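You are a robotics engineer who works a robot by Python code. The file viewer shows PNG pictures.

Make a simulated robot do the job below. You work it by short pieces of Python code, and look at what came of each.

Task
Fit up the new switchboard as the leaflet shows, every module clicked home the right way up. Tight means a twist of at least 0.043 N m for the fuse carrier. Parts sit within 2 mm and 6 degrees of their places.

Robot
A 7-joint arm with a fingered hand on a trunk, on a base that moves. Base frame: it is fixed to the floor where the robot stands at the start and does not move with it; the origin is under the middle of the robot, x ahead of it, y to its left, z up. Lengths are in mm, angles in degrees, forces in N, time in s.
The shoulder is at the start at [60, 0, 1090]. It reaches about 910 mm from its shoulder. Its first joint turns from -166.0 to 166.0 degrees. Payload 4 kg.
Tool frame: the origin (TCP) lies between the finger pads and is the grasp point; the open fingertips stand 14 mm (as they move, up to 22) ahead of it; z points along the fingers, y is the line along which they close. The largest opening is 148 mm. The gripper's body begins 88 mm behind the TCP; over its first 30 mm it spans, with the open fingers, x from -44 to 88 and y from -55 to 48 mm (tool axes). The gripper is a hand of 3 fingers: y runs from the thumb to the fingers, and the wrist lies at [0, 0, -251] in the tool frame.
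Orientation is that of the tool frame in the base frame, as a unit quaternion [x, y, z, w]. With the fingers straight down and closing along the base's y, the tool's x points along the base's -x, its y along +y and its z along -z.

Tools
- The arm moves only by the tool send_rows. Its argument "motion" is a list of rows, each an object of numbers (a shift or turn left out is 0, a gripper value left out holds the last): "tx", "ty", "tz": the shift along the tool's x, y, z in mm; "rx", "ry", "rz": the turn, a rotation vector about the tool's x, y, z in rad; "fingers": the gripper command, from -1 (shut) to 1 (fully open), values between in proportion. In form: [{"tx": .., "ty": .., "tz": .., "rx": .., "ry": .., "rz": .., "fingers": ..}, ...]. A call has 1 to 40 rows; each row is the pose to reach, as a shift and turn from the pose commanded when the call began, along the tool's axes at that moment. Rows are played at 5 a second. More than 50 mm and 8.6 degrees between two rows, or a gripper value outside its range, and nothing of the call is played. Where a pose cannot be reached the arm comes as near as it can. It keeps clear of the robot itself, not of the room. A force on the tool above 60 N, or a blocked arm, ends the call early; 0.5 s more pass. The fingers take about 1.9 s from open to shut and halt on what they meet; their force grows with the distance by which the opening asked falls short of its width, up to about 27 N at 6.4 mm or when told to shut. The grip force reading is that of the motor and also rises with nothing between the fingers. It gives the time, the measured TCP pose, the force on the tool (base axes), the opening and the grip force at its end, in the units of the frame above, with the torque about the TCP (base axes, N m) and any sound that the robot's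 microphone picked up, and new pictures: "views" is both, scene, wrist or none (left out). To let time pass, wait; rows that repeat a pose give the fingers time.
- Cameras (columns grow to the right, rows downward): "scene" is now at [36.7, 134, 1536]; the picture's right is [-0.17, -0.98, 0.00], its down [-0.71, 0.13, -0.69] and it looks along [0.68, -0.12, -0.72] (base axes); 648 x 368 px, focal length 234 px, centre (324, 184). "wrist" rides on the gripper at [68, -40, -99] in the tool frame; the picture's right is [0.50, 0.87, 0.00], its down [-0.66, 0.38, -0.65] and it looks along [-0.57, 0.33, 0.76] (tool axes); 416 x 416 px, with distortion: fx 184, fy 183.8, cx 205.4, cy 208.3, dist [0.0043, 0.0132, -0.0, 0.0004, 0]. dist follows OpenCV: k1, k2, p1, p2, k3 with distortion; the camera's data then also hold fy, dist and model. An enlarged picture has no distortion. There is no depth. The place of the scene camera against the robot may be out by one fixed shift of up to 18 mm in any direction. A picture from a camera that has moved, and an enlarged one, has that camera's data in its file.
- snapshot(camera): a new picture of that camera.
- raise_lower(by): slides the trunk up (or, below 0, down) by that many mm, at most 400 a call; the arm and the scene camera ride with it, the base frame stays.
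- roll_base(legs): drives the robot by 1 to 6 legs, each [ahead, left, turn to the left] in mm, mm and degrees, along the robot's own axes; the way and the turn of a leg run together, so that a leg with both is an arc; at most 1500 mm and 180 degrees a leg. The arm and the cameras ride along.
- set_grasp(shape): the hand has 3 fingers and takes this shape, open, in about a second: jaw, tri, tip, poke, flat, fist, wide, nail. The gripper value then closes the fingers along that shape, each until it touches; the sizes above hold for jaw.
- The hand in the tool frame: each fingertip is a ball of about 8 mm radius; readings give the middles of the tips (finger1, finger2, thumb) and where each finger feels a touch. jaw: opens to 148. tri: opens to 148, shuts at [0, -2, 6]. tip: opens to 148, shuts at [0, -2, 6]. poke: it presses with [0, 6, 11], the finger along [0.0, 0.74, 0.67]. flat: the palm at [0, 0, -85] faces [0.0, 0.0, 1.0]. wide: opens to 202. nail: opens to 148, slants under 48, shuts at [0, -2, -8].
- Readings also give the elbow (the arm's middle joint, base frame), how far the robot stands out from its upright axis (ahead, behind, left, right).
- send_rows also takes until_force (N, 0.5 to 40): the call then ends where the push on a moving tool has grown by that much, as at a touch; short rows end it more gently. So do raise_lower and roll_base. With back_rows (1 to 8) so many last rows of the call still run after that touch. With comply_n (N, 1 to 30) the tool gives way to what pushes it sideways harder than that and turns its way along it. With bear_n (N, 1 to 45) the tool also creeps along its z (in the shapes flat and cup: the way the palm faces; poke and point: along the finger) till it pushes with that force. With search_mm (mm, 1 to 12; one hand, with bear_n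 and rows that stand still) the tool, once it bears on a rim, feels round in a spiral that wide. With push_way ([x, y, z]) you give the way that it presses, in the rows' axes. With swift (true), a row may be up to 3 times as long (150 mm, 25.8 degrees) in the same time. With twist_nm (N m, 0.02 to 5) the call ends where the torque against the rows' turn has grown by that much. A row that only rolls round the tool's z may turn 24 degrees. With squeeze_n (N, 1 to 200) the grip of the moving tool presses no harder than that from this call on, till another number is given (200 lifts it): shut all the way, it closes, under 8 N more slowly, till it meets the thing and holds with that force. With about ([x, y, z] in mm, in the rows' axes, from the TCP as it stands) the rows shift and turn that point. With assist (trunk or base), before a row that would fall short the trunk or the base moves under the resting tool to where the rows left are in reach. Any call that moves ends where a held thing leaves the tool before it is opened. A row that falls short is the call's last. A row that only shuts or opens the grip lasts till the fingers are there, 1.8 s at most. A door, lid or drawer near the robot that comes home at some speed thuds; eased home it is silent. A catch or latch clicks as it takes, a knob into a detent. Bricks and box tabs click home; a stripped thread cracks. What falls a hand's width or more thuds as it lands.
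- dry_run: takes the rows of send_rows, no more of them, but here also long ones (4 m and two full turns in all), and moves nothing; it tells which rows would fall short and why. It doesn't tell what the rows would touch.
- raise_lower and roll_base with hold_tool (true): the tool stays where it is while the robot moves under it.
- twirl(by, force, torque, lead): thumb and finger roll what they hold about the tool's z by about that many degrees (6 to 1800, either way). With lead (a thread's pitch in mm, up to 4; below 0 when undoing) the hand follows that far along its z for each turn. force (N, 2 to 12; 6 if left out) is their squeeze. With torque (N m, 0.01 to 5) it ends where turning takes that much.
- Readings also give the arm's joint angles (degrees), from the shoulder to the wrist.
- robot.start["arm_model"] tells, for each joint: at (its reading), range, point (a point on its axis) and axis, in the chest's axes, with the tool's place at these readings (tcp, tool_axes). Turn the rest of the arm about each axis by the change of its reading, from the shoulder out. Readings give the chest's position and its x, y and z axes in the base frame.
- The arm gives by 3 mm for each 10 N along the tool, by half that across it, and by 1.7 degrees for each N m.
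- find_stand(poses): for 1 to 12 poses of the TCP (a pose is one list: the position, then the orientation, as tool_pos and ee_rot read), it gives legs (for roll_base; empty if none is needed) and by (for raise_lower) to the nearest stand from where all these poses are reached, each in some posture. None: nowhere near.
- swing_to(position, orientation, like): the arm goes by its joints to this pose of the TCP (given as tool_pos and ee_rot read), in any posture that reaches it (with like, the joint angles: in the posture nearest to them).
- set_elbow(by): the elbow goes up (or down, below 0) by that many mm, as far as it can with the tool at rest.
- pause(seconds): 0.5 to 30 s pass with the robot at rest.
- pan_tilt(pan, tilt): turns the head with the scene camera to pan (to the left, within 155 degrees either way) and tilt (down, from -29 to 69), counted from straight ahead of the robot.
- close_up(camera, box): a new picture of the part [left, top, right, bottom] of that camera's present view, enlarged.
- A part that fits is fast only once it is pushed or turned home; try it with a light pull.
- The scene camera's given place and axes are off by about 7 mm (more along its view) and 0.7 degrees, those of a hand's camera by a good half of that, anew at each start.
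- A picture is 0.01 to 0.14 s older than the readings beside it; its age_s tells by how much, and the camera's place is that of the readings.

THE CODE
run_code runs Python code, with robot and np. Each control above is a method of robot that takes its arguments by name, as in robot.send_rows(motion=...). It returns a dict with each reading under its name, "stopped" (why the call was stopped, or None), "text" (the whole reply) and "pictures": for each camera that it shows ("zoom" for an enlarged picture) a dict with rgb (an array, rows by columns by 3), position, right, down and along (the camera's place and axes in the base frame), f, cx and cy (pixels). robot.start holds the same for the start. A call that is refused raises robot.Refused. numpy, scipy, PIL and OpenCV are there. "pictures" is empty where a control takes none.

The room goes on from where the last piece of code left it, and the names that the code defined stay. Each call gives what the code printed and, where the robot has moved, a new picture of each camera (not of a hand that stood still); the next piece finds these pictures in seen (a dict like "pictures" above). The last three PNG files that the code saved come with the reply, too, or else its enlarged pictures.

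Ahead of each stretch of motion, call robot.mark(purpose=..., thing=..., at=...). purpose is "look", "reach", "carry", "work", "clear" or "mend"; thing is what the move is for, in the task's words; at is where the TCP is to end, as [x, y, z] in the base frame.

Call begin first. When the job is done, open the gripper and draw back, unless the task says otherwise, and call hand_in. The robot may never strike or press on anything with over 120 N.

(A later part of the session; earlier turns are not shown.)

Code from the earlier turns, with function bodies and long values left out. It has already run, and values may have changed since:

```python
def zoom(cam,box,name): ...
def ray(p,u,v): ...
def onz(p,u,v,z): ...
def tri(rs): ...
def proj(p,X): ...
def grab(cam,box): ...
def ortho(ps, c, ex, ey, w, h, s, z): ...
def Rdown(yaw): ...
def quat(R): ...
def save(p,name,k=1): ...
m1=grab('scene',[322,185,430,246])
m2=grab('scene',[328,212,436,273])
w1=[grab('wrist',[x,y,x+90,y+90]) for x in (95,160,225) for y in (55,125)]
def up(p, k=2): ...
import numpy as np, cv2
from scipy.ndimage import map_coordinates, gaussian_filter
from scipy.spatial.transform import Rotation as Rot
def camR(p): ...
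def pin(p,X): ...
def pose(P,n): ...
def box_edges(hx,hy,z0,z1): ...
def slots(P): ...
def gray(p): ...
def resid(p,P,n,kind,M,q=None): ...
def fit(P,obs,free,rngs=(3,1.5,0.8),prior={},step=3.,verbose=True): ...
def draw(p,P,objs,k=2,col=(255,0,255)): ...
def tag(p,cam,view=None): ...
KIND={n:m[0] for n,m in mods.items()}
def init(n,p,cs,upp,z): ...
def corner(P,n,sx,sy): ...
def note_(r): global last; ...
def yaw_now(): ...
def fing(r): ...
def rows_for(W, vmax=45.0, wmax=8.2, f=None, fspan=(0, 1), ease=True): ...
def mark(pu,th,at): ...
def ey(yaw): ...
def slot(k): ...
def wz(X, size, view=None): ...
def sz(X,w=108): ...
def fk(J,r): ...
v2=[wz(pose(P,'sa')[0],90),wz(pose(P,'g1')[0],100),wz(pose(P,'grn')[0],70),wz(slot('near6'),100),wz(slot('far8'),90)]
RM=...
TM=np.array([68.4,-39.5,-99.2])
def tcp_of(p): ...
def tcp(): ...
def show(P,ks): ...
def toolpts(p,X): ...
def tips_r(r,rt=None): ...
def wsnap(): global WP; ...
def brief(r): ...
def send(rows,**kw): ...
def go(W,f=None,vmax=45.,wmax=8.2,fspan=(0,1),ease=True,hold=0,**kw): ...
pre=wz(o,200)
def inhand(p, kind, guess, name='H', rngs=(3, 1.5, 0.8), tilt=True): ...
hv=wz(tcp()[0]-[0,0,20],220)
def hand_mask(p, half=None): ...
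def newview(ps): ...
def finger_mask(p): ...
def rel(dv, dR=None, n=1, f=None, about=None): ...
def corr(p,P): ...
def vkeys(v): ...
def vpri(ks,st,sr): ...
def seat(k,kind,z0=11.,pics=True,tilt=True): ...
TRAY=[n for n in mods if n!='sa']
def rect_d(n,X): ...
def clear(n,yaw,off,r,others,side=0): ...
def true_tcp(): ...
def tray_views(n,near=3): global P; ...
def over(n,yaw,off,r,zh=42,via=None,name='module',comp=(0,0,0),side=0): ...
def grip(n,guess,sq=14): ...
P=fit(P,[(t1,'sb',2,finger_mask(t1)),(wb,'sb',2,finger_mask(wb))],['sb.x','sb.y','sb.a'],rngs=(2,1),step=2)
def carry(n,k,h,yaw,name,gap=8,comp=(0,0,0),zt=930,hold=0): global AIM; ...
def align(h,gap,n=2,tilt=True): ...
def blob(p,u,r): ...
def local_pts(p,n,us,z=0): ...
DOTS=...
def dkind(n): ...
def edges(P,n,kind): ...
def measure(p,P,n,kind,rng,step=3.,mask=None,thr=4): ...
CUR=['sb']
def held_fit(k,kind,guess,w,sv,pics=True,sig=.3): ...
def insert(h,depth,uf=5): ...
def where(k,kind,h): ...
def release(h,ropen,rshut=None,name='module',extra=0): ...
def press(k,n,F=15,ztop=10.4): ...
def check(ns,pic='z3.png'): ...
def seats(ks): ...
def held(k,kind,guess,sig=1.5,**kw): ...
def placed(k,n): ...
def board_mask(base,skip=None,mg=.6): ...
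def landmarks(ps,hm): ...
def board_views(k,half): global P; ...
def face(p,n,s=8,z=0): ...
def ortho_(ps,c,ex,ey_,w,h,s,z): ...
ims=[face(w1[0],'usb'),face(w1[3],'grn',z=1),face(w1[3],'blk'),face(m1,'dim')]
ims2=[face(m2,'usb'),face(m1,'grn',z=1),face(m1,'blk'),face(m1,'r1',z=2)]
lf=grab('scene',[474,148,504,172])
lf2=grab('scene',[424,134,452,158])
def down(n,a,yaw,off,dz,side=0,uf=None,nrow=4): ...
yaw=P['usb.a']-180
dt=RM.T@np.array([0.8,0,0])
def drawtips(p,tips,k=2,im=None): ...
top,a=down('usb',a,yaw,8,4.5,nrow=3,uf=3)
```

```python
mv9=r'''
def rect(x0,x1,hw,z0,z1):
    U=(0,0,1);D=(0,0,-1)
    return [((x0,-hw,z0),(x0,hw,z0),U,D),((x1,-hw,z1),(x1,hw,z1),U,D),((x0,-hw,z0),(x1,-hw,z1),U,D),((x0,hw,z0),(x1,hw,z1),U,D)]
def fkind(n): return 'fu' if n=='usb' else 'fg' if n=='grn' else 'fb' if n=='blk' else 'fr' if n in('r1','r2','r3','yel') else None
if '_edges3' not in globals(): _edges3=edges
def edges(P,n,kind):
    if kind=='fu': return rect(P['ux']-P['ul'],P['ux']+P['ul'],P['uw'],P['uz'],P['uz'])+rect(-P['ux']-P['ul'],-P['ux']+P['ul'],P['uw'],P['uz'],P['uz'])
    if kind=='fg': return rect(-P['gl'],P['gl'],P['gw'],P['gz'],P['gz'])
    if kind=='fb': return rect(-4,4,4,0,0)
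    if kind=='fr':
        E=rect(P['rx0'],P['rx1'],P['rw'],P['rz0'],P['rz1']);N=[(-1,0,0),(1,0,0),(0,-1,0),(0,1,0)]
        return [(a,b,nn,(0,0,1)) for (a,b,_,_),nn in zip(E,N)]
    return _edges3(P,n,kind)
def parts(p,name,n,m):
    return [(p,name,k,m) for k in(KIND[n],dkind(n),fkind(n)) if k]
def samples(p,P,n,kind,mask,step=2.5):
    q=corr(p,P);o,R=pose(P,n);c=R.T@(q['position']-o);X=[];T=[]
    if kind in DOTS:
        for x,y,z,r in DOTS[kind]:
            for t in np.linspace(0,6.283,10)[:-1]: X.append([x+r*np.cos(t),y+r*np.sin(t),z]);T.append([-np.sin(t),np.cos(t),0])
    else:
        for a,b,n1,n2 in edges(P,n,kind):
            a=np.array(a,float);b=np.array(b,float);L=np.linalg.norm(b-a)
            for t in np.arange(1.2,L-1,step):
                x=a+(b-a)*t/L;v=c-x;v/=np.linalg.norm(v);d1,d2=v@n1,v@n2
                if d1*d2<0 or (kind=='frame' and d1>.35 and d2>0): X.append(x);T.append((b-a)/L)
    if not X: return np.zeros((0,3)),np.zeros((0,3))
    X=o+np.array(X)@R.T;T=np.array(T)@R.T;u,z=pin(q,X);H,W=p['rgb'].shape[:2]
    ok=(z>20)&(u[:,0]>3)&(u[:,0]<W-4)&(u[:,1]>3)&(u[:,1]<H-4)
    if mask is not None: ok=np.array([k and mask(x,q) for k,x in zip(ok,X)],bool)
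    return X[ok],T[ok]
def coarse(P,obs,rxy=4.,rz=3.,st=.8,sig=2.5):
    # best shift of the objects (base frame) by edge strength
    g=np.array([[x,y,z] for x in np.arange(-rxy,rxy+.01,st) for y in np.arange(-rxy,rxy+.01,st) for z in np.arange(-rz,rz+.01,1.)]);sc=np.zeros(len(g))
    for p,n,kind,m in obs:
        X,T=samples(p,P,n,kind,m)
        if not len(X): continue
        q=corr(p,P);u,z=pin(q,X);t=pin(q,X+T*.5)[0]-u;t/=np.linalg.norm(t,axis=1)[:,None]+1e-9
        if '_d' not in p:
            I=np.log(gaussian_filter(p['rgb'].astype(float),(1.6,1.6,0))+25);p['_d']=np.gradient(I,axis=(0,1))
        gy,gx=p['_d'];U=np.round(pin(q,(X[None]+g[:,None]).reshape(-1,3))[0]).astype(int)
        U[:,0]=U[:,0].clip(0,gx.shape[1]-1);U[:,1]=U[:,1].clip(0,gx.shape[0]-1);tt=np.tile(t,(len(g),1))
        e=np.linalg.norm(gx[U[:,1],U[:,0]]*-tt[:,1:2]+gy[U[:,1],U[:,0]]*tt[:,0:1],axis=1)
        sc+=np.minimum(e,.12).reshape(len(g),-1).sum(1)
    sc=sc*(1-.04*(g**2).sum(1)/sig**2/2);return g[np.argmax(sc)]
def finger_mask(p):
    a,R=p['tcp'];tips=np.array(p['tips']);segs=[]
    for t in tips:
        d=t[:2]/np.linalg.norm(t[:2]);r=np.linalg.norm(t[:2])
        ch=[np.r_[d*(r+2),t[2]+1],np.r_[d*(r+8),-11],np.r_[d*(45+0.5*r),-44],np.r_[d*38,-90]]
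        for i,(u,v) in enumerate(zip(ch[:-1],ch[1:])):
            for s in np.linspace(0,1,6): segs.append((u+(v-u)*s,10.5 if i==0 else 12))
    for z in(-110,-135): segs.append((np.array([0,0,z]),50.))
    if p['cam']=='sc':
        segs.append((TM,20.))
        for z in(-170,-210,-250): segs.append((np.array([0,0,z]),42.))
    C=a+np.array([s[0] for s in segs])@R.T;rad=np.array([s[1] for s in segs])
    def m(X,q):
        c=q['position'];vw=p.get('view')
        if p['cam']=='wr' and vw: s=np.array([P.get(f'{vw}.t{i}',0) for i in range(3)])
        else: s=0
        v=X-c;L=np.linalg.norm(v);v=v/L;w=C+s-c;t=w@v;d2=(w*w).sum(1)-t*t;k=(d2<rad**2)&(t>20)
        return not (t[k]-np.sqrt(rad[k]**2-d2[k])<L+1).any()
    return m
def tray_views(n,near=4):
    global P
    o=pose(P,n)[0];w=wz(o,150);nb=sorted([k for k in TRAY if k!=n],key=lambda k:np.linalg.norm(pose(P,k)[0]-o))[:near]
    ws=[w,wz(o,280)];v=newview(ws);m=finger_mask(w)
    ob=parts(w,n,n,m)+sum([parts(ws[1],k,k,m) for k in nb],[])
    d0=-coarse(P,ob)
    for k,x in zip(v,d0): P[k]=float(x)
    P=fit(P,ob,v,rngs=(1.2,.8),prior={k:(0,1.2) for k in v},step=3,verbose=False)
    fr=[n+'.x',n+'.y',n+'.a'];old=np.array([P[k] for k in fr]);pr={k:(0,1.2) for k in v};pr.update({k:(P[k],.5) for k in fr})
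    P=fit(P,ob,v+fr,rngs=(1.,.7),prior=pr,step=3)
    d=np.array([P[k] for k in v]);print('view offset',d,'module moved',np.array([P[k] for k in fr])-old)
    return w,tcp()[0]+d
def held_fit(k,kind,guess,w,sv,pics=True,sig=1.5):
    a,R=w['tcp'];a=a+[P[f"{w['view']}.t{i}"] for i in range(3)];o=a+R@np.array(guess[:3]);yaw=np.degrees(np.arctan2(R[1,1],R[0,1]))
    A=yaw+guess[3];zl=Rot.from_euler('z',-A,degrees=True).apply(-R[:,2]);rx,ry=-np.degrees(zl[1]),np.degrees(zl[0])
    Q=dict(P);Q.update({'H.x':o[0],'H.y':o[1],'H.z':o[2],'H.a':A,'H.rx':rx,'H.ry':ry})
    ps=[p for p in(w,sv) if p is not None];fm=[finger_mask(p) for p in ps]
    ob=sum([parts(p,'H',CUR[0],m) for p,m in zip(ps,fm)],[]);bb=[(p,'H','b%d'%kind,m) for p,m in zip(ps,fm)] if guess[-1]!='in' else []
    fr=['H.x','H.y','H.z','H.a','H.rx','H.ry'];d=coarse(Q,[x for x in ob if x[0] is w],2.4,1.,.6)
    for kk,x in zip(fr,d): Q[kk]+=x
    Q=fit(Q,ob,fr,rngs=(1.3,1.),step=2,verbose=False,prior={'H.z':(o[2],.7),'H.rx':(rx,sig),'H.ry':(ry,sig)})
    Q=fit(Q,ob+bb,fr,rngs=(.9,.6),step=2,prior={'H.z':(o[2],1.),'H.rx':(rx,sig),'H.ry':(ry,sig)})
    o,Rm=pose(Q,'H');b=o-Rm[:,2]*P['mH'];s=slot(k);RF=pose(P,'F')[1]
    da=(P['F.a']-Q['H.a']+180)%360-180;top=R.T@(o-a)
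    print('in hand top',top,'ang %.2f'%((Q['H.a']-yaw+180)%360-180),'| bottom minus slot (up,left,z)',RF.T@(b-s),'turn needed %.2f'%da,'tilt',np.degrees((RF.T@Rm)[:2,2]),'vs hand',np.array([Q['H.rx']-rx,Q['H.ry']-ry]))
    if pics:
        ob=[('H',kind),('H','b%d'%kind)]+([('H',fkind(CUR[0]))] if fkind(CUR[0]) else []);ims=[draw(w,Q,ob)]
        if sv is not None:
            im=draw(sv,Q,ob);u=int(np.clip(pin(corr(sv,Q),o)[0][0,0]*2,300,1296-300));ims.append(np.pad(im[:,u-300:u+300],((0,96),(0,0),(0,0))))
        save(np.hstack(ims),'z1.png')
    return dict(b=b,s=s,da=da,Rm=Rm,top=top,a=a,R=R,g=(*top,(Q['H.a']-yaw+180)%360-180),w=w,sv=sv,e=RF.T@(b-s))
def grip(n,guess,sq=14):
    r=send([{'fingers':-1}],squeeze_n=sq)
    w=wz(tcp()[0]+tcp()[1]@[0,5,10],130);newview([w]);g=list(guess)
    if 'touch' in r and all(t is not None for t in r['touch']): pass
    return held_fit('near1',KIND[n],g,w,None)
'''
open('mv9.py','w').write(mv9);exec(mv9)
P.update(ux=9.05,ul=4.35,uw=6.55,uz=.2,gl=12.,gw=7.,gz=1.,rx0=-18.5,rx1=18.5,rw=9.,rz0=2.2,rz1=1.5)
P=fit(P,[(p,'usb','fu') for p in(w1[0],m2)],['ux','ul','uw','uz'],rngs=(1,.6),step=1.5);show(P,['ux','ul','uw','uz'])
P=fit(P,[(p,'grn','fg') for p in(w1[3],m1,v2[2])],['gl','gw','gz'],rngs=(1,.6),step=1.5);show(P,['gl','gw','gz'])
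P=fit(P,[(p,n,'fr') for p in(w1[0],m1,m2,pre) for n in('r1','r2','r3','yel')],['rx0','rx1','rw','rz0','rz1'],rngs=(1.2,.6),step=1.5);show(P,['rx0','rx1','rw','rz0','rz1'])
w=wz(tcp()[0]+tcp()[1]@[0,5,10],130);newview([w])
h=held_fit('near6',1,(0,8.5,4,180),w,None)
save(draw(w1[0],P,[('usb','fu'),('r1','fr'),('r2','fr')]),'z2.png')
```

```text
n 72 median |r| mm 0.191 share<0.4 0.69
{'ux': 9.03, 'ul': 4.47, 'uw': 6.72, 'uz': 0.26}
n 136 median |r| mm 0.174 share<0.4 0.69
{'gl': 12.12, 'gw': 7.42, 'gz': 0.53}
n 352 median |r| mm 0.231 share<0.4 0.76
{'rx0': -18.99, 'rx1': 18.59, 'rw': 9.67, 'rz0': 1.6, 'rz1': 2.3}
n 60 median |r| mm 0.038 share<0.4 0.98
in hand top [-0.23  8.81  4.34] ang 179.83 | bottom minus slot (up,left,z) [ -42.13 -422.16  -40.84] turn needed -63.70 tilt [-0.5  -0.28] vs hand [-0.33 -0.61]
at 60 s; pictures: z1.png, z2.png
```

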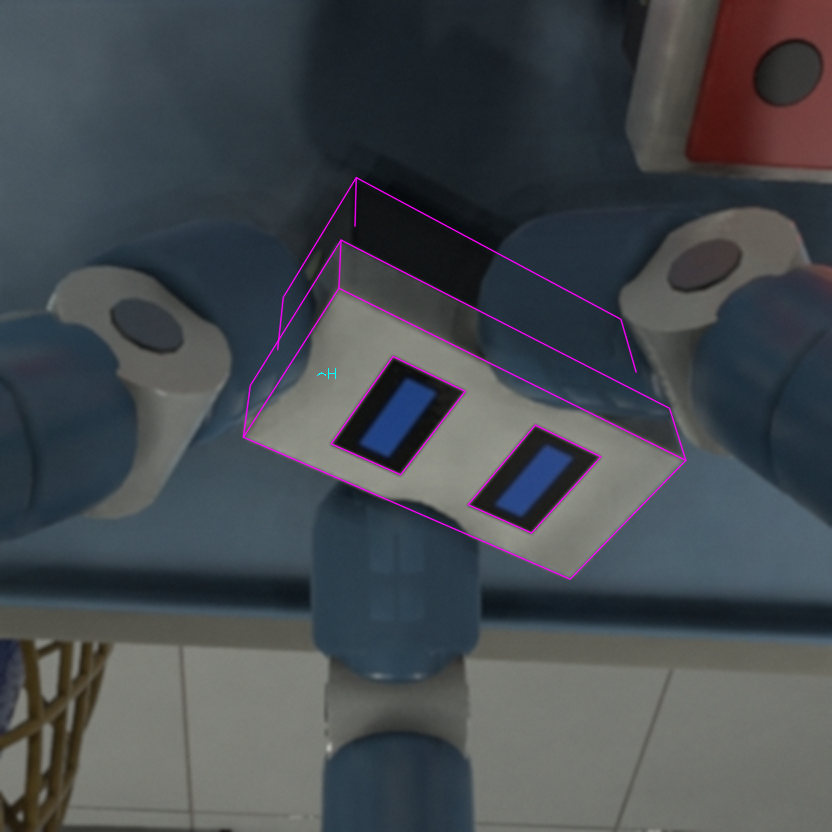

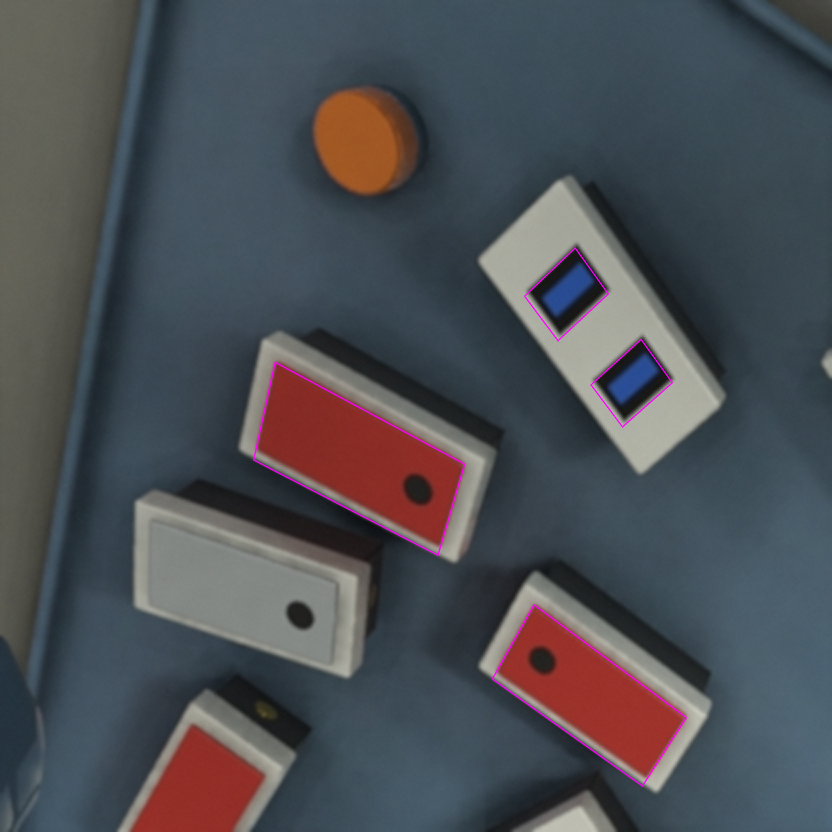

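```python
for v_,p in (('v1',w1[0]),('v2',v2[0]),('v3',pre),('v4',hv)):
    d=tcp_of(p)[1]@np.array([.8,0,0])
    for i in range(3): P[f'{v_}.t{i}']-=float(d[i])
P.update(ux=9.05,ul=4.35,uw=6.55,uz=.2,gl=12.,gw=7.,gz=1.,rx0=-18.7,rx1=18.7,rw=9.,rz0=2.,rz1=2.)
P=fit(P,[(p,'usb','fu') for p in(w1[0],m2)],['ux','ul','uw','uz'],rngs=(.7,.5),step=1.5);show(P,['ux','ul','uw','uz'])
P=fit(P,[(p,'grn','fg') for p in(w1[3],m1,v2[2])],['gl','gw','gz'],rngs=(1,.6),step=1.5);show(P,['gl','gw','gz'])
P=fit(P,[(p,n,'fr') for p in(w1[0],m1,m2,pre) for n in('r1','r2','r3','yel')],['rx0','rx1','rw','rz0','rz1'],rngs=(1.,.6),step=1.5);show(P,['rx0','rx1','rw','rz0','rz1'])
def board_views(k,half):
    global P
    s=slot(k);a,R=tcp()
    ws=[wz(a+R@[0,5,10],130)]+[tag(grab('wrist',b),'wr') for b in([30,0,200,170],[120,10,290,180],[216,0,386,170],[110,170,310,340])]
    sv=sz(s+[0,0,20],100)
    vw=newview(ws);vs=newview([sv])
    ow=landmarks(ws,hand_mask(ws[0],half));os_=landmarks([sv],hand_mask(sv,half))
    d0=-coarse(P,ow,3.2,2.,.8)
    for kk,v in zip(vw,d0): P[kk]=float(v)
    P=fit(P,ow,vw,rngs=(1.2,.7),prior={kk:(0,1.2) for kk in vw},step=4)
    P=fit(P,os_,vs,rngs=(.9,.6),prior={k:(0,.15) for k in vs},step=4)
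    print('view offsets',np.array([P[k] for k in vw]),np.array([P[k] for k in vs]))
    return ws,sv
h=held_fit('near6',1,(0,8.5,4,0),w,None,pics=False)
h=carry('usb','near6',h,P['F.a']-h['g'][3],'USB module',gap=9,zt=932)
print(h['a']-AIM)
```

```text
n 72 median |r| mm 0.053 share<0.4 1.0
{'ux': 9.01, 'ul': 4.36, 'uw': 6.62, 'uz': 0.24}
n 138 median |r| mm 0.099 share<0.4 0.86
{'gl': 12.11, 'gw': 7.25, 'gz': 1.07}
n 358 median |r| mm 0.07 share<0.4 0.89
{'rx0': -19.61, 'rx1': 19.28, 'rw': 10.88, 'rz0': 0.24, 'rz1': 0.27}
n 60 median |r| mm 0.042 share<0.4 0.98
in hand top [-0.16  8.75  4.24] ang -0.10 | bottom minus slot (up,left,z) [ -42.09 -422.16  -40.74] turn needed 116.22 tilt [-0.4  -0.21] vs hand [0.27 0.5 ]
17 rows t 64.4 tcp [602.87 201.38 909.87] yaw 11.53 tilt [-0.06  0.17] F [-0.5, -0.4, 0.2] M [-0.01, 0.01, 0.01] w 24.0 ff 14.0 stop None
   tips [[16.9, 9.2, 5.7], [-16.0, 9.2, 5.2], [0.2, -17.3, 5.4]] J [-10.3, 19.9, 11.2, 123.1, -5.9, 37.4, 24.2]
   touch: [[11.8, 8.4, 6.2], [-11.1, 8.3, 4.7], [0.1, -13.2, 5.3]]
n 234 median |r| mm 0.106 share<0.4 0.94
n 309 median |r| mm 0.11 share<0.4 0.84
view offsets [0.4  1.35 0.2 ] [-0.06 -0.04  0.04]
n 63 median |r| mm 0.034 share<0.4 1.0
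in hand top [ 0.18 10.17  3.74] ang -0.08 | bottom minus slot (up,left,z) [-0.29 -0.25  8.62] turn needed -0.35 tilt [ 1.89 -0.16] vs hand [-0.01  1.87]
[-0.59 -0.87 -0.9 ]
at 64 s; pictures: scene, wrist, z1.png
```

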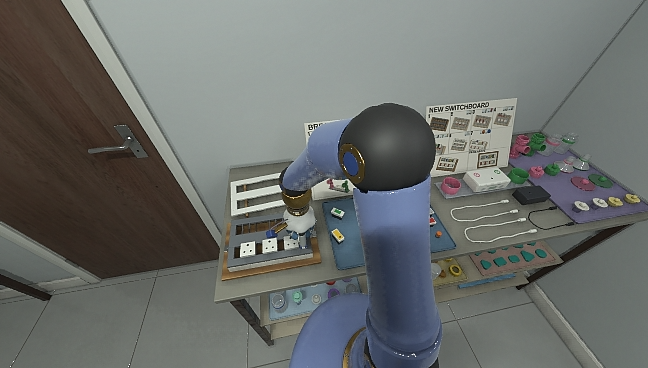

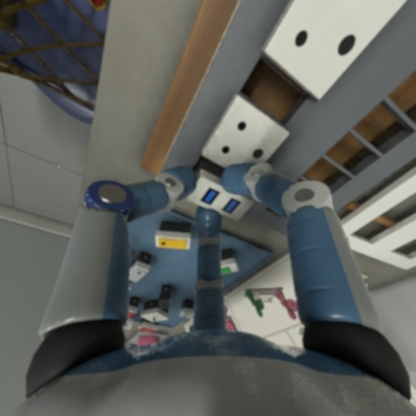

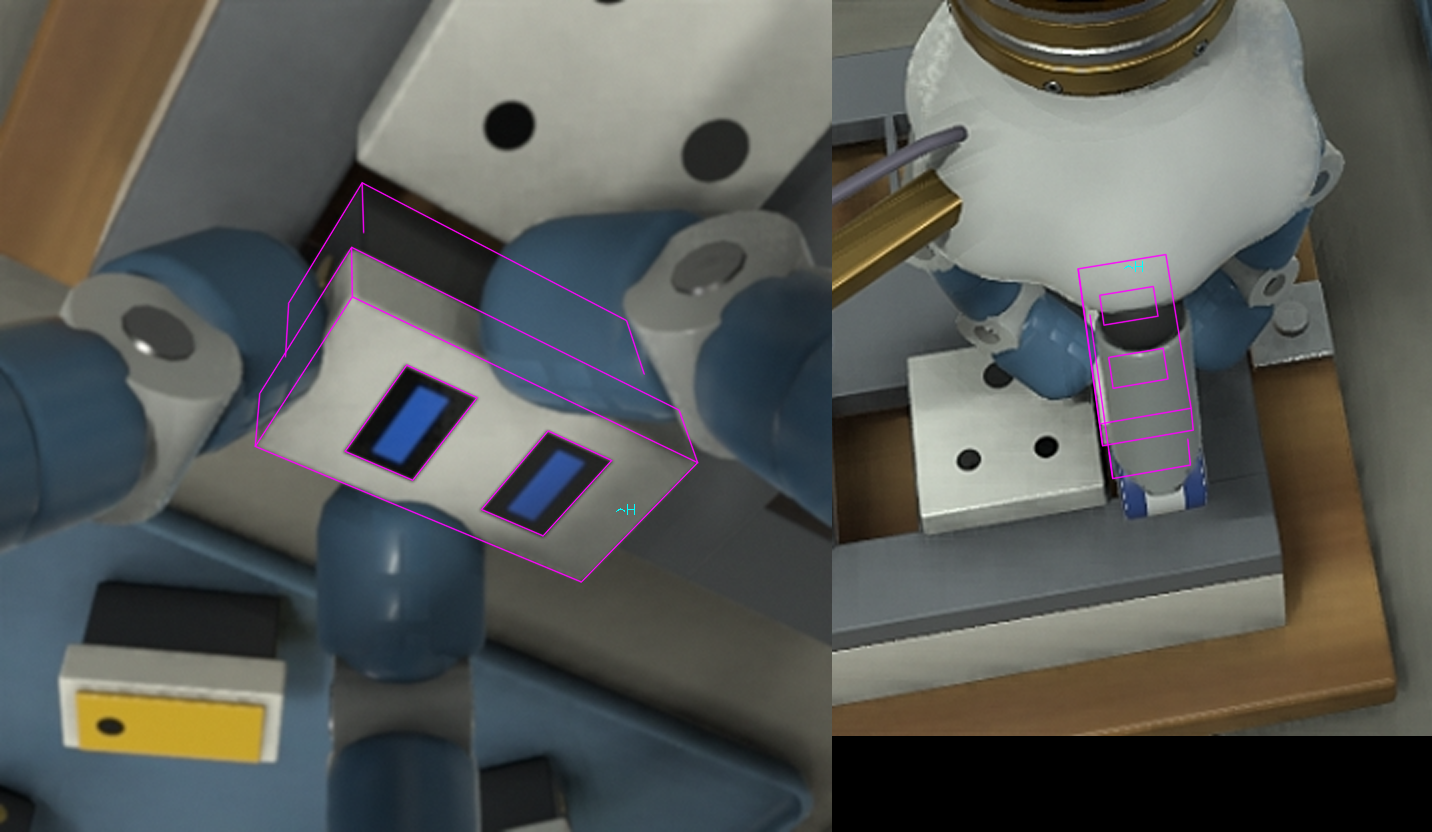

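```python
P.update(rx0=-18.7,rx1=18.7,rw=9.,rz0=2.,rz1=2.)
align(h,2.5)
h=held('near6',1,h['g'])
```

```text
2 rows t 65.2 tcp [602.3  204.24 902.87] yaw 11.30 tilt [1.38 0.1 ] F [-0.6, 0.1, -0.9] M [0.02, 0.0, -0.04] w 24.0 ff 13.8 stop None
   tips [[16.9, 9.2, 5.7], [-16.0, 9.2, 5.2], [0.2, -17.3, 5.4]] J [-11.7, 20.0, 10.4, 124.6, -7.3, 34.6, 26.5]
   touch: [[11.3, 8.8, 5.7], [-10.6, 8.7, 4.9], [0.4, -13.3, 5.3]]
n 193 median |r| mm 0.115 share<0.4 0.99
n 293 median |r| mm 0.1 share<0.4 0.86
view offsets [-0.56  0.16  0.64] [ 0.   -0.02  0.07]
n 57 median |r| mm 0.04 share<0.4 0.96
in hand top [ 0.08 10.21  3.79] ang -0.07 | bottom minus slot (up,left,z) [-0.48  1.62  2.25] turn needed -0.12 tilt [ 0.2  -0.34] vs hand [0.51 1.57]
at 65 s; pictures: scene, wrist, z1.png
```

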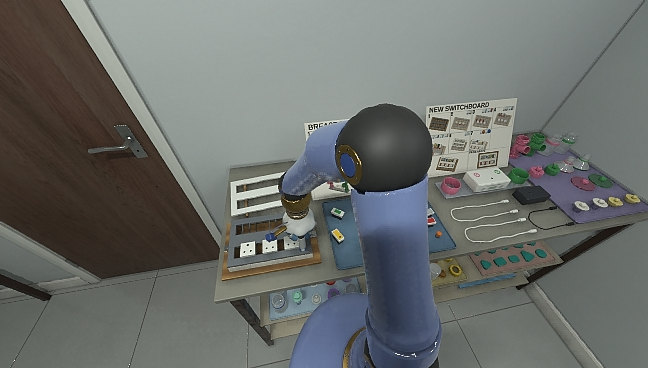

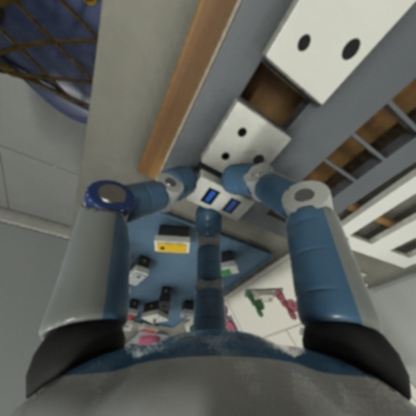

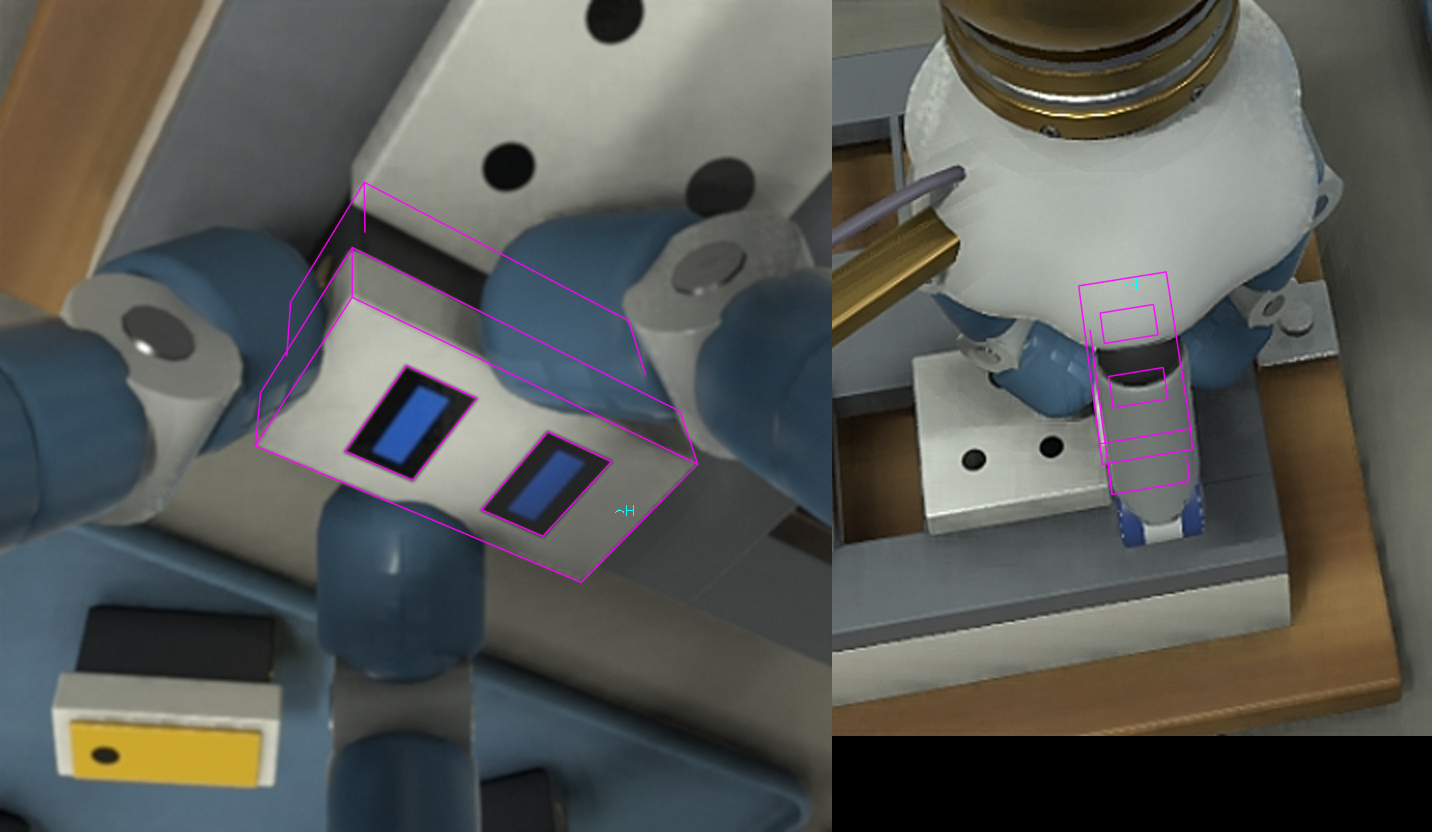

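```python
def insert(h,depth,uf=4):
    d=h['s']-h['b'];dz=d[2]-depth;dR=[0,0,np.radians(h['da'])];n=max(3,int(np.ceil(-dz/3.)))
    rows=[rel([d[0],d[1],min(0,d[2]+2.)*.6],dR)[0]]
    z1=min(0,d[2]+2.)*.6
    rows+=[rel([d[0],d[1],z1+(dz-z1)*(i+1)/n],dR)[0] for i in range(n)]
    return send(rows,until_force=uf)
r=insert(h,4.8)
h=where('near6',1,h)
```

```text
4 rows t 66.5 tcp [603.47 203.16 897.23] yaw 11.22 tilt [1.52 0.28] F [-1.2, -0.8, 2.7] M [-0.01, 0.02, 0.01] w 24.0 ff 13.7 stop None
   tips [[16.0, 9.0, 5.3], [-16.0, 9.2, 5.2], [0.2, -17.3, 5.4]] J [-9.9, 21.0, 12.2, 124.8, -9.0, 33.6, 27.8]
   touch: [[11.3, 8.5, 6.2], [-11.1, 9.1, 4.6], [0.2, -13.6, 5.2]]
n 193 median |r| mm 0.112 share<0.4 0.95
n 285 median |r| mm 0.092 share<0.4 0.87
view offsets [-0.9   0.06 -0.03] [-0.02 -0.11  0.07]
n 52 median |r| mm 0.041 share<0.4 1.0
in hand top [-0.04 10.29  3.67] ang -0.18 | bottom minus slot (up,left,z) [ 0.42  0.41 -3.9 ] turn needed 0.07 tilt [-0.23 -0.79] vs hand [0.82 1.32]
at 66 s; pictures: scene, wrist, z1.png
```

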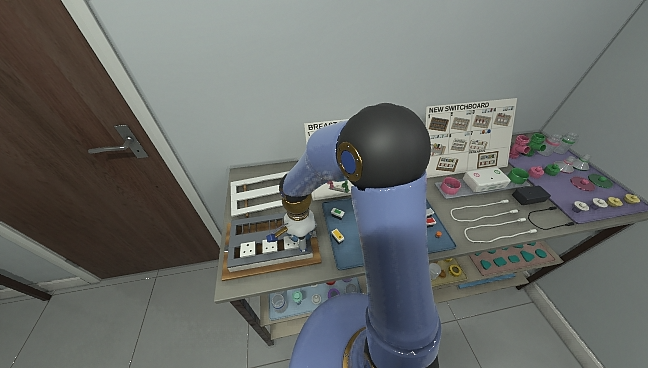

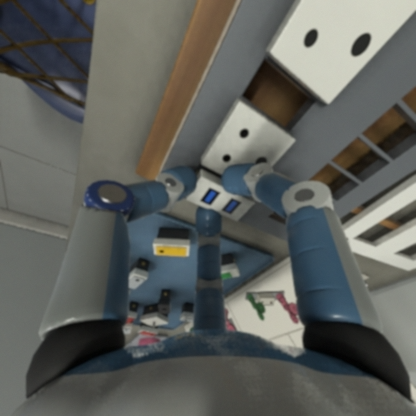

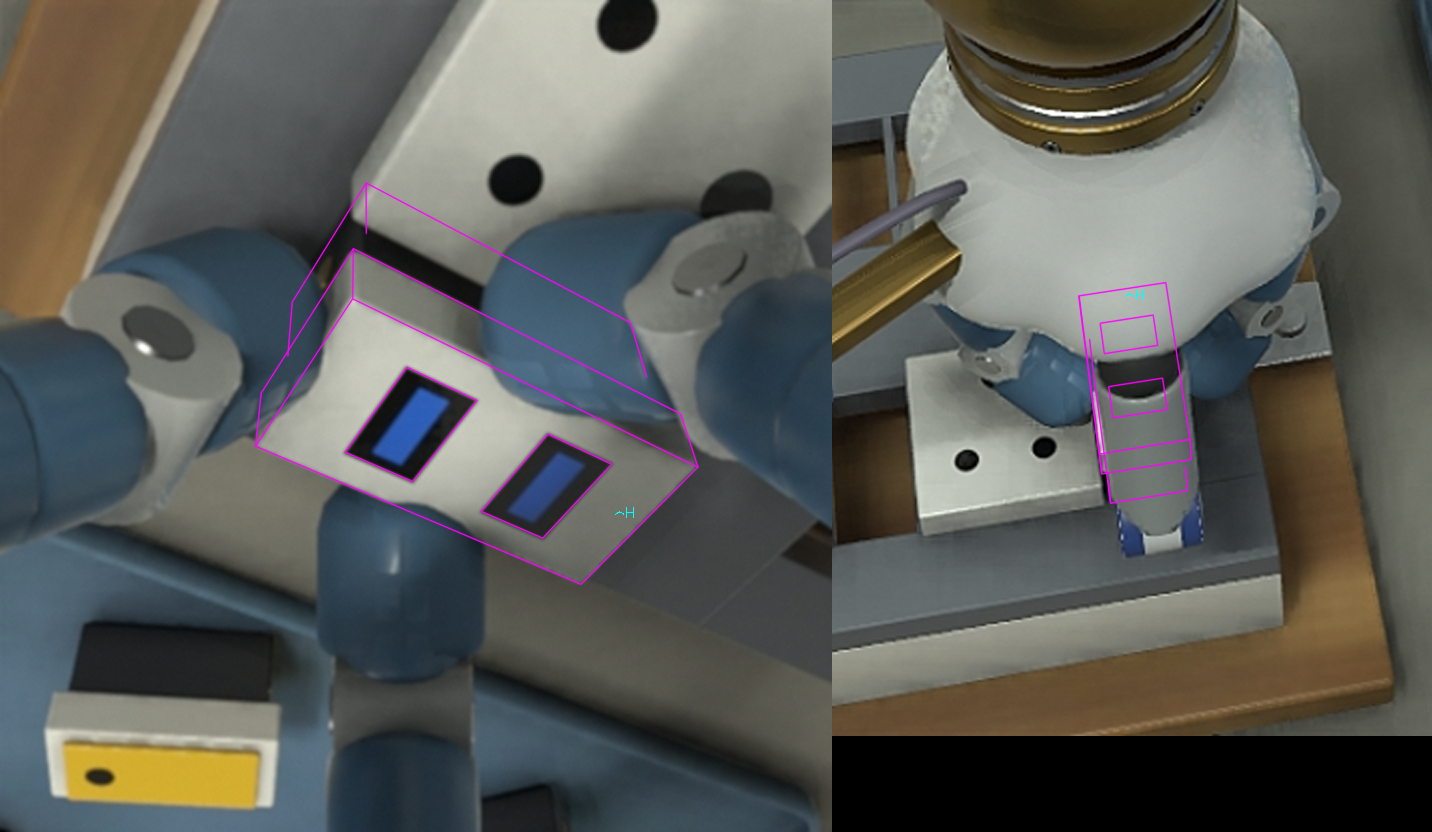

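```python
def rest(k,n,pics=True):
    ws,sv=board_views(k,None);s=slot(k);CUR[0]=n
    Q=dict(P);Q.update({'H.x':s[0],'H.y':s[1],'H.z':s[2]+18,'H.a':P['F.a'],'H.rx':0.,'H.ry':0.})
    ps=[ws[0],sv];ob=sum([parts(p,'H',n,board_mask(finger_mask(p),'none')) for p in ps],[])
    d=coarse(Q,ob,.6,9.,.6,sig=50)
    for kk,x in zip(('H.x','H.y','H.z'),d): Q[kk]+=x
    Q=fit(Q,ob,['H.x','H.y','H.z','H.a','H.rx','H.ry'],rngs=(1.2,.7),step=2,prior={'H.rx':(0,1.5),'H.ry':(0,1.5),'H.x':(s[0],.4),'H.y':(s[1],.4)})
    o,Rm=pose(Q,'H');RF=pose(P,'F')[1];e=RF.T@(o-s)
    print(k,'top minus slot',e,'turn %.2f'%(Q['H.a']-P['F.a']),'tilt',np.degrees((RF.T@Rm)[:2,2]))
    if pics:
        ob=[('H',KIND[n])]+([('H',fkind(n))] if fkind(n) else []);im=draw(sv,Q,ob);u=int(np.clip(pin(corr(sv,Q),o)[0][0,0]*2,300,996))
        save(np.hstack([draw(ws[0],Q,ob),np.pad(im[:,u-300:u+300],((0,96),(0,0),(0,0)))]),'z2.png')
    return e,tcp()[0]+[P[f"{ws[0]['view']}.t{i}"] for i in range(3)]
mark('work','USB module',slot('near6')+[0,0,26])
send([{'fingers':fing(26)}])
e,a=rest('near6','usb')
```

```text
1 rows t 67.7 tcp [601.64 202.28 895.27] yaw 11.17 tilt [1.41 0.14] F [-0.1, 0.6, 0.2] M [0.0, 0.0, 0.02] w 36.5 ff 0.1 stop None
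   tips [[22.1, 12.8, 5.6], [-22.3, 12.5, 5.9], [0.0, -26.0, 4.8]] J [-10.0, 21.2, 12.2, 124.8, -9.1, 33.4, 27.9]
   mean force: [-0.38, 0.09, 1.59]
n 218 median |r| mm 0.117 share<0.4 0.92
n 266 median |r| mm 0.088 share<0.4 0.86
view offsets [0.95 1.12 0.77] [-0.06 -0.04  0.07]
n 85 median |r| mm 0.033 share<0.4 1.0
near6 top minus slot [-0.14  0.19 24.71] turn -0.09 tilt [-0.85 -0.41]
at 68 s; pictures: scene, wrist, z2.png
```

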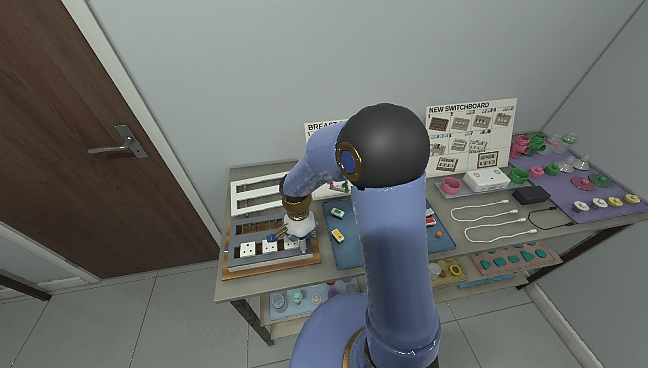

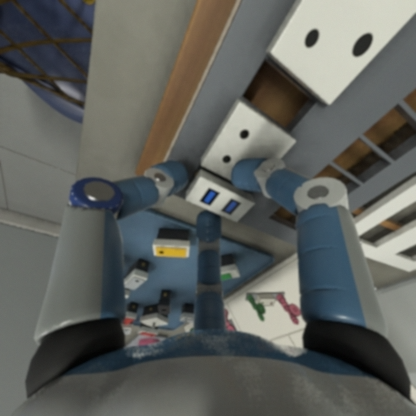

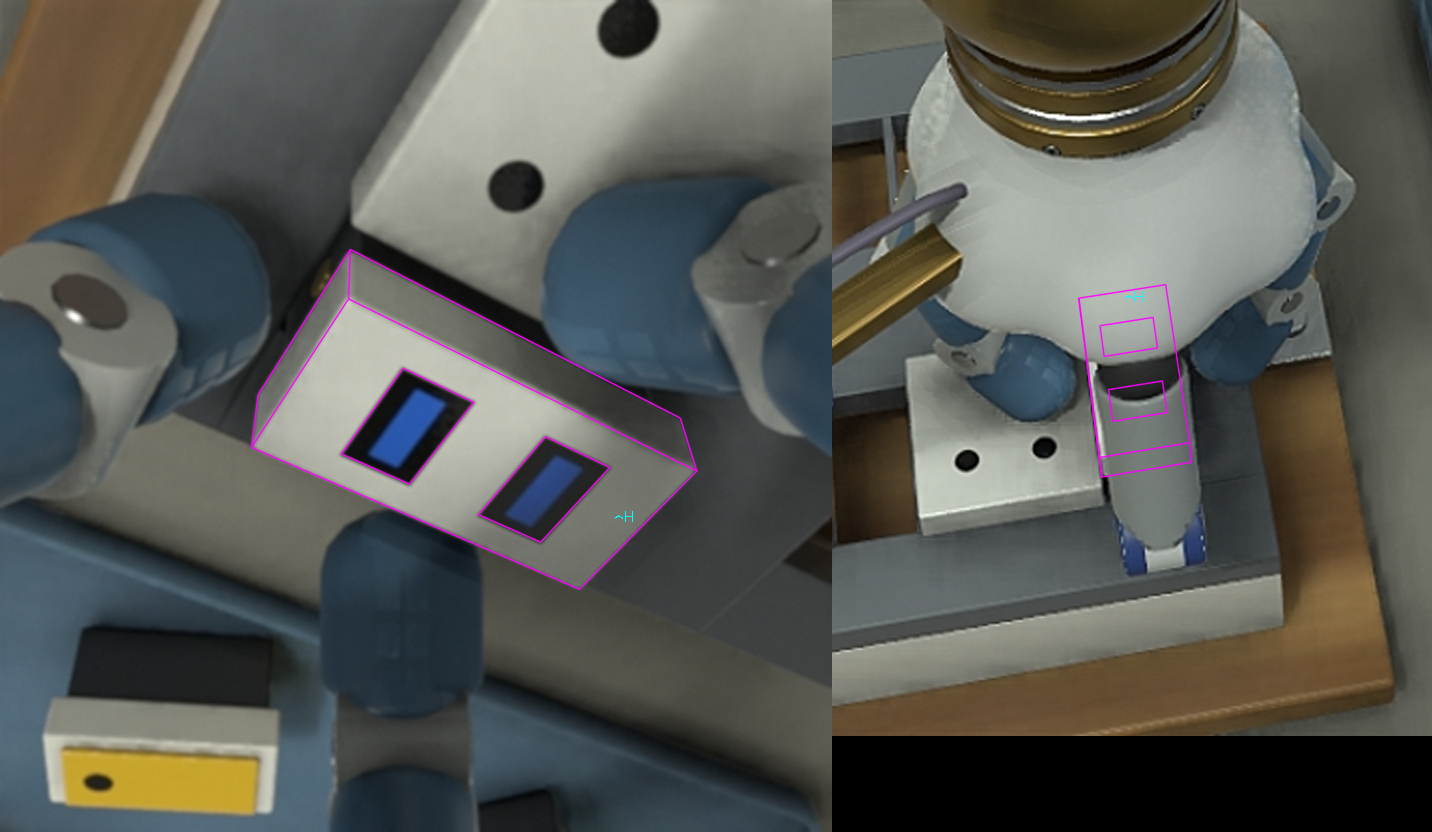

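```python
def above(k,a,ztop,rshut=None):
    s=slot(k);R=tcp()[1];dR=Rot.from_matrix(Rdown(yaw_now())@R.T).as_rotvec()
    d=s-a;up_=max(2.,s[2]+ztop+18.5-a[2]);f=-1 if rshut is None else fing(rshut)
    rows=([rel([0,0,up_*.55])[0]] if up_>6 else [])+[rel([0,0,up_])[0],rel([d[0]*.4,d[1]*.4,up_+.5],dR*.4,f=f)[0],rel([d[0]*.8,d[1]*.8,up_+.5],dR*.8)[0],rel([d[0],d[1],up_],dR)[0]]
    return send(rows)
above('near6',a,e[2])
r=send([{'tz':z} for z in(3,6,9,12,15,17)],until_force=6)
e,a=rest('near6','usb')
```

```text
5 rows t 69.2 tcp [612.11 203.44 910.12] yaw 11.18 tilt [0.17 0.22] F [0.5, 0.0, -0.2] M [0.01, -0.01, 0.02] w 5.7 ff 0.1 stop None
   tips [[9.7, 6.3, 5.5], [-12.4, 7.8, 6.4], [0.2, -10.6, 6.2]] J [-8.4, 20.8, 12.9, 121.5, -7.3, 38.1, 25.3]
6 rows t 70.7 tcp [611.45 203.93 902.15] yaw 11.16 tilt [0.15 0.28] F [0.7, -0.2, -0.8] M [-0.01, -0.03, 0.0] w 0.0 ff 13.8 stop stopped in row 5: the force on the tool changed by as much as was asked; the commanded pose now lies on the row's line, as far along as the tool got
   tips [[4.5, 4.5, 5.4], [-6.1, 4.1, 6.0], [0.8, -5.1, 6.1]] J [-8.7, 21.9, 12.6, 121.8, -7.6, 36.8, 25.7]
   stopped in row 5: the force on the tool changed by as much as was asked; the commanded pose now lies on the row's line, as far along as the tool got
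n 272 median |r| mm 0.116 share<0.4 0.9
n 321 median |r| mm 0.101 share<0.4 0.86
view offsets [0.34 0.97 1.07] [-0.01 -0.03  0.04]
n 19 median |r| mm 0.023 share<0.4 0.95
near6 top minus slot [-0.13  0.04 15.98] turn -0.59 tilt [1.25 0.21]
at 71 s; pictures: scene, wrist, z2.png
```

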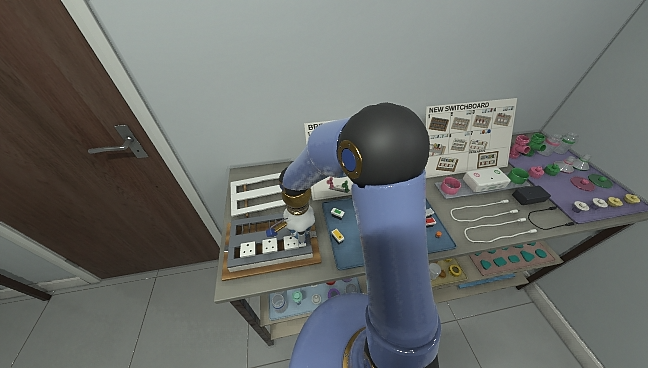

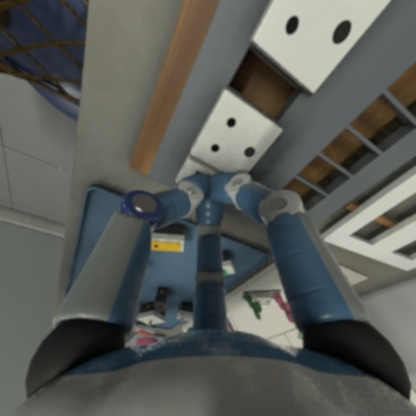

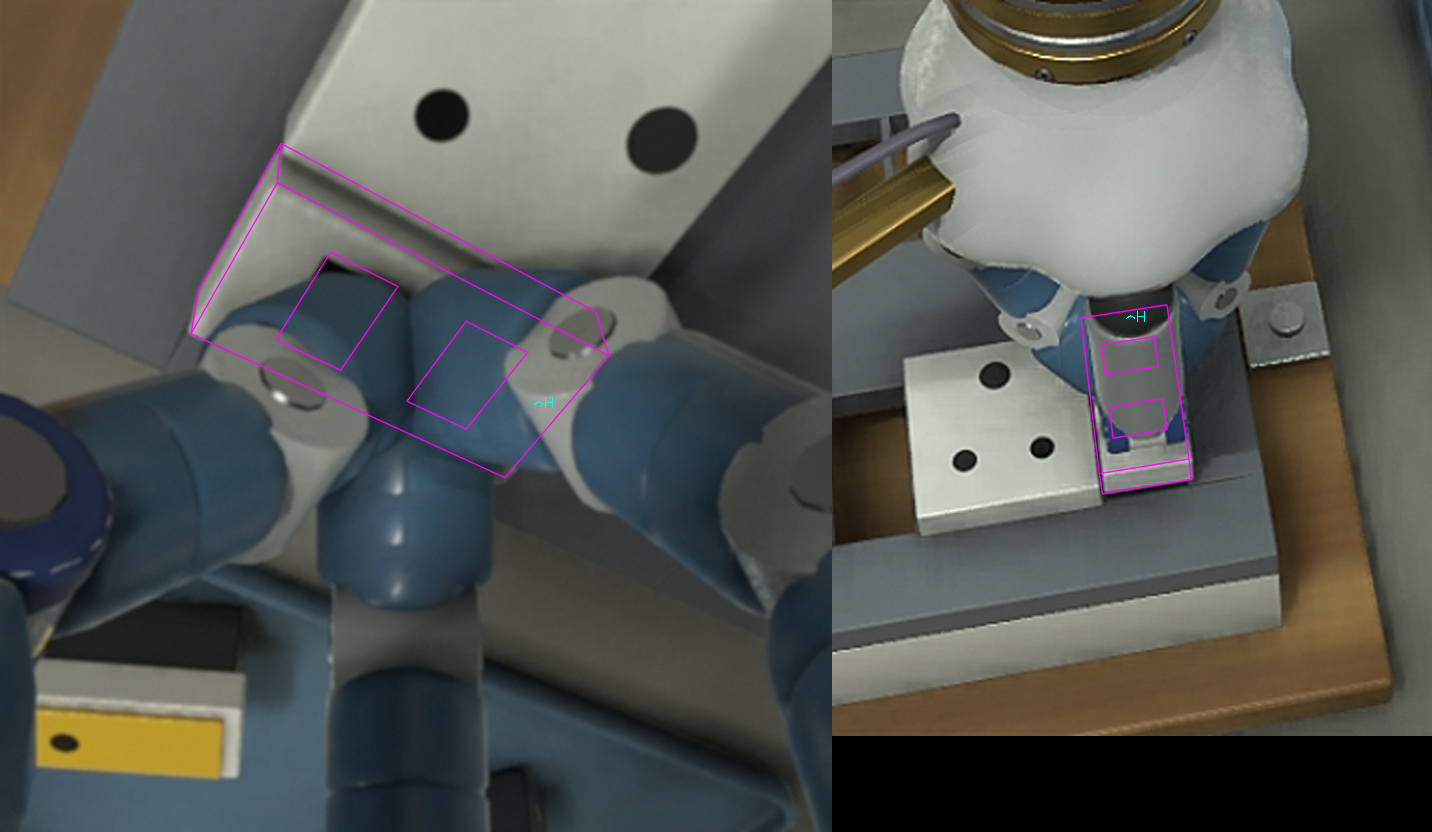

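```python
r=send([{'tz':z} for z in(3,6,8,10,12,14,16)],until_force=16)
e,a=rest('near6','usb')
```

```text
7 rows t 72.7 tcp [613.1  205.89 896.29] yaw 11.13 tilt [0.2  0.28] F [0.9, -0.3, 1.9] M [0.0, -0.05, 0.01] w 0.0 ff 13.9 stop stopped in row 7: the force on the tool changed by as much as was asked; the commanded pose now lies on the row's line, as far along as the tool got
   tips [[4.5, 4.5, 5.4], [-6.1, 4.1, 6.0], [0.8, -5.1, 6.1]] J [-9.1, 22.9, 12.3, 121.9, -8.0, 35.7, 26.0]
   heard: snap
   stopped in row 7: the force on the tool changed by as much as was asked; the commanded pose now lies on the row's line, as far along as the tool got
n 254 median |r| mm 0.114 share<0.4 0.89
n 307 median |r| mm 0.096 share<0.4 0.86
view offsets [-0.86 -0.12 -0.22] [-0.05 -0.02  0.02]
n 20 median |r| mm 0.007 share<0.4 1.0
near6 top minus slot [ 0.09 -0.   11.3 ] turn -0.35 tilt [-0.21  0.05]
at 73 s; pictures: scene, wrist, z2.png
```

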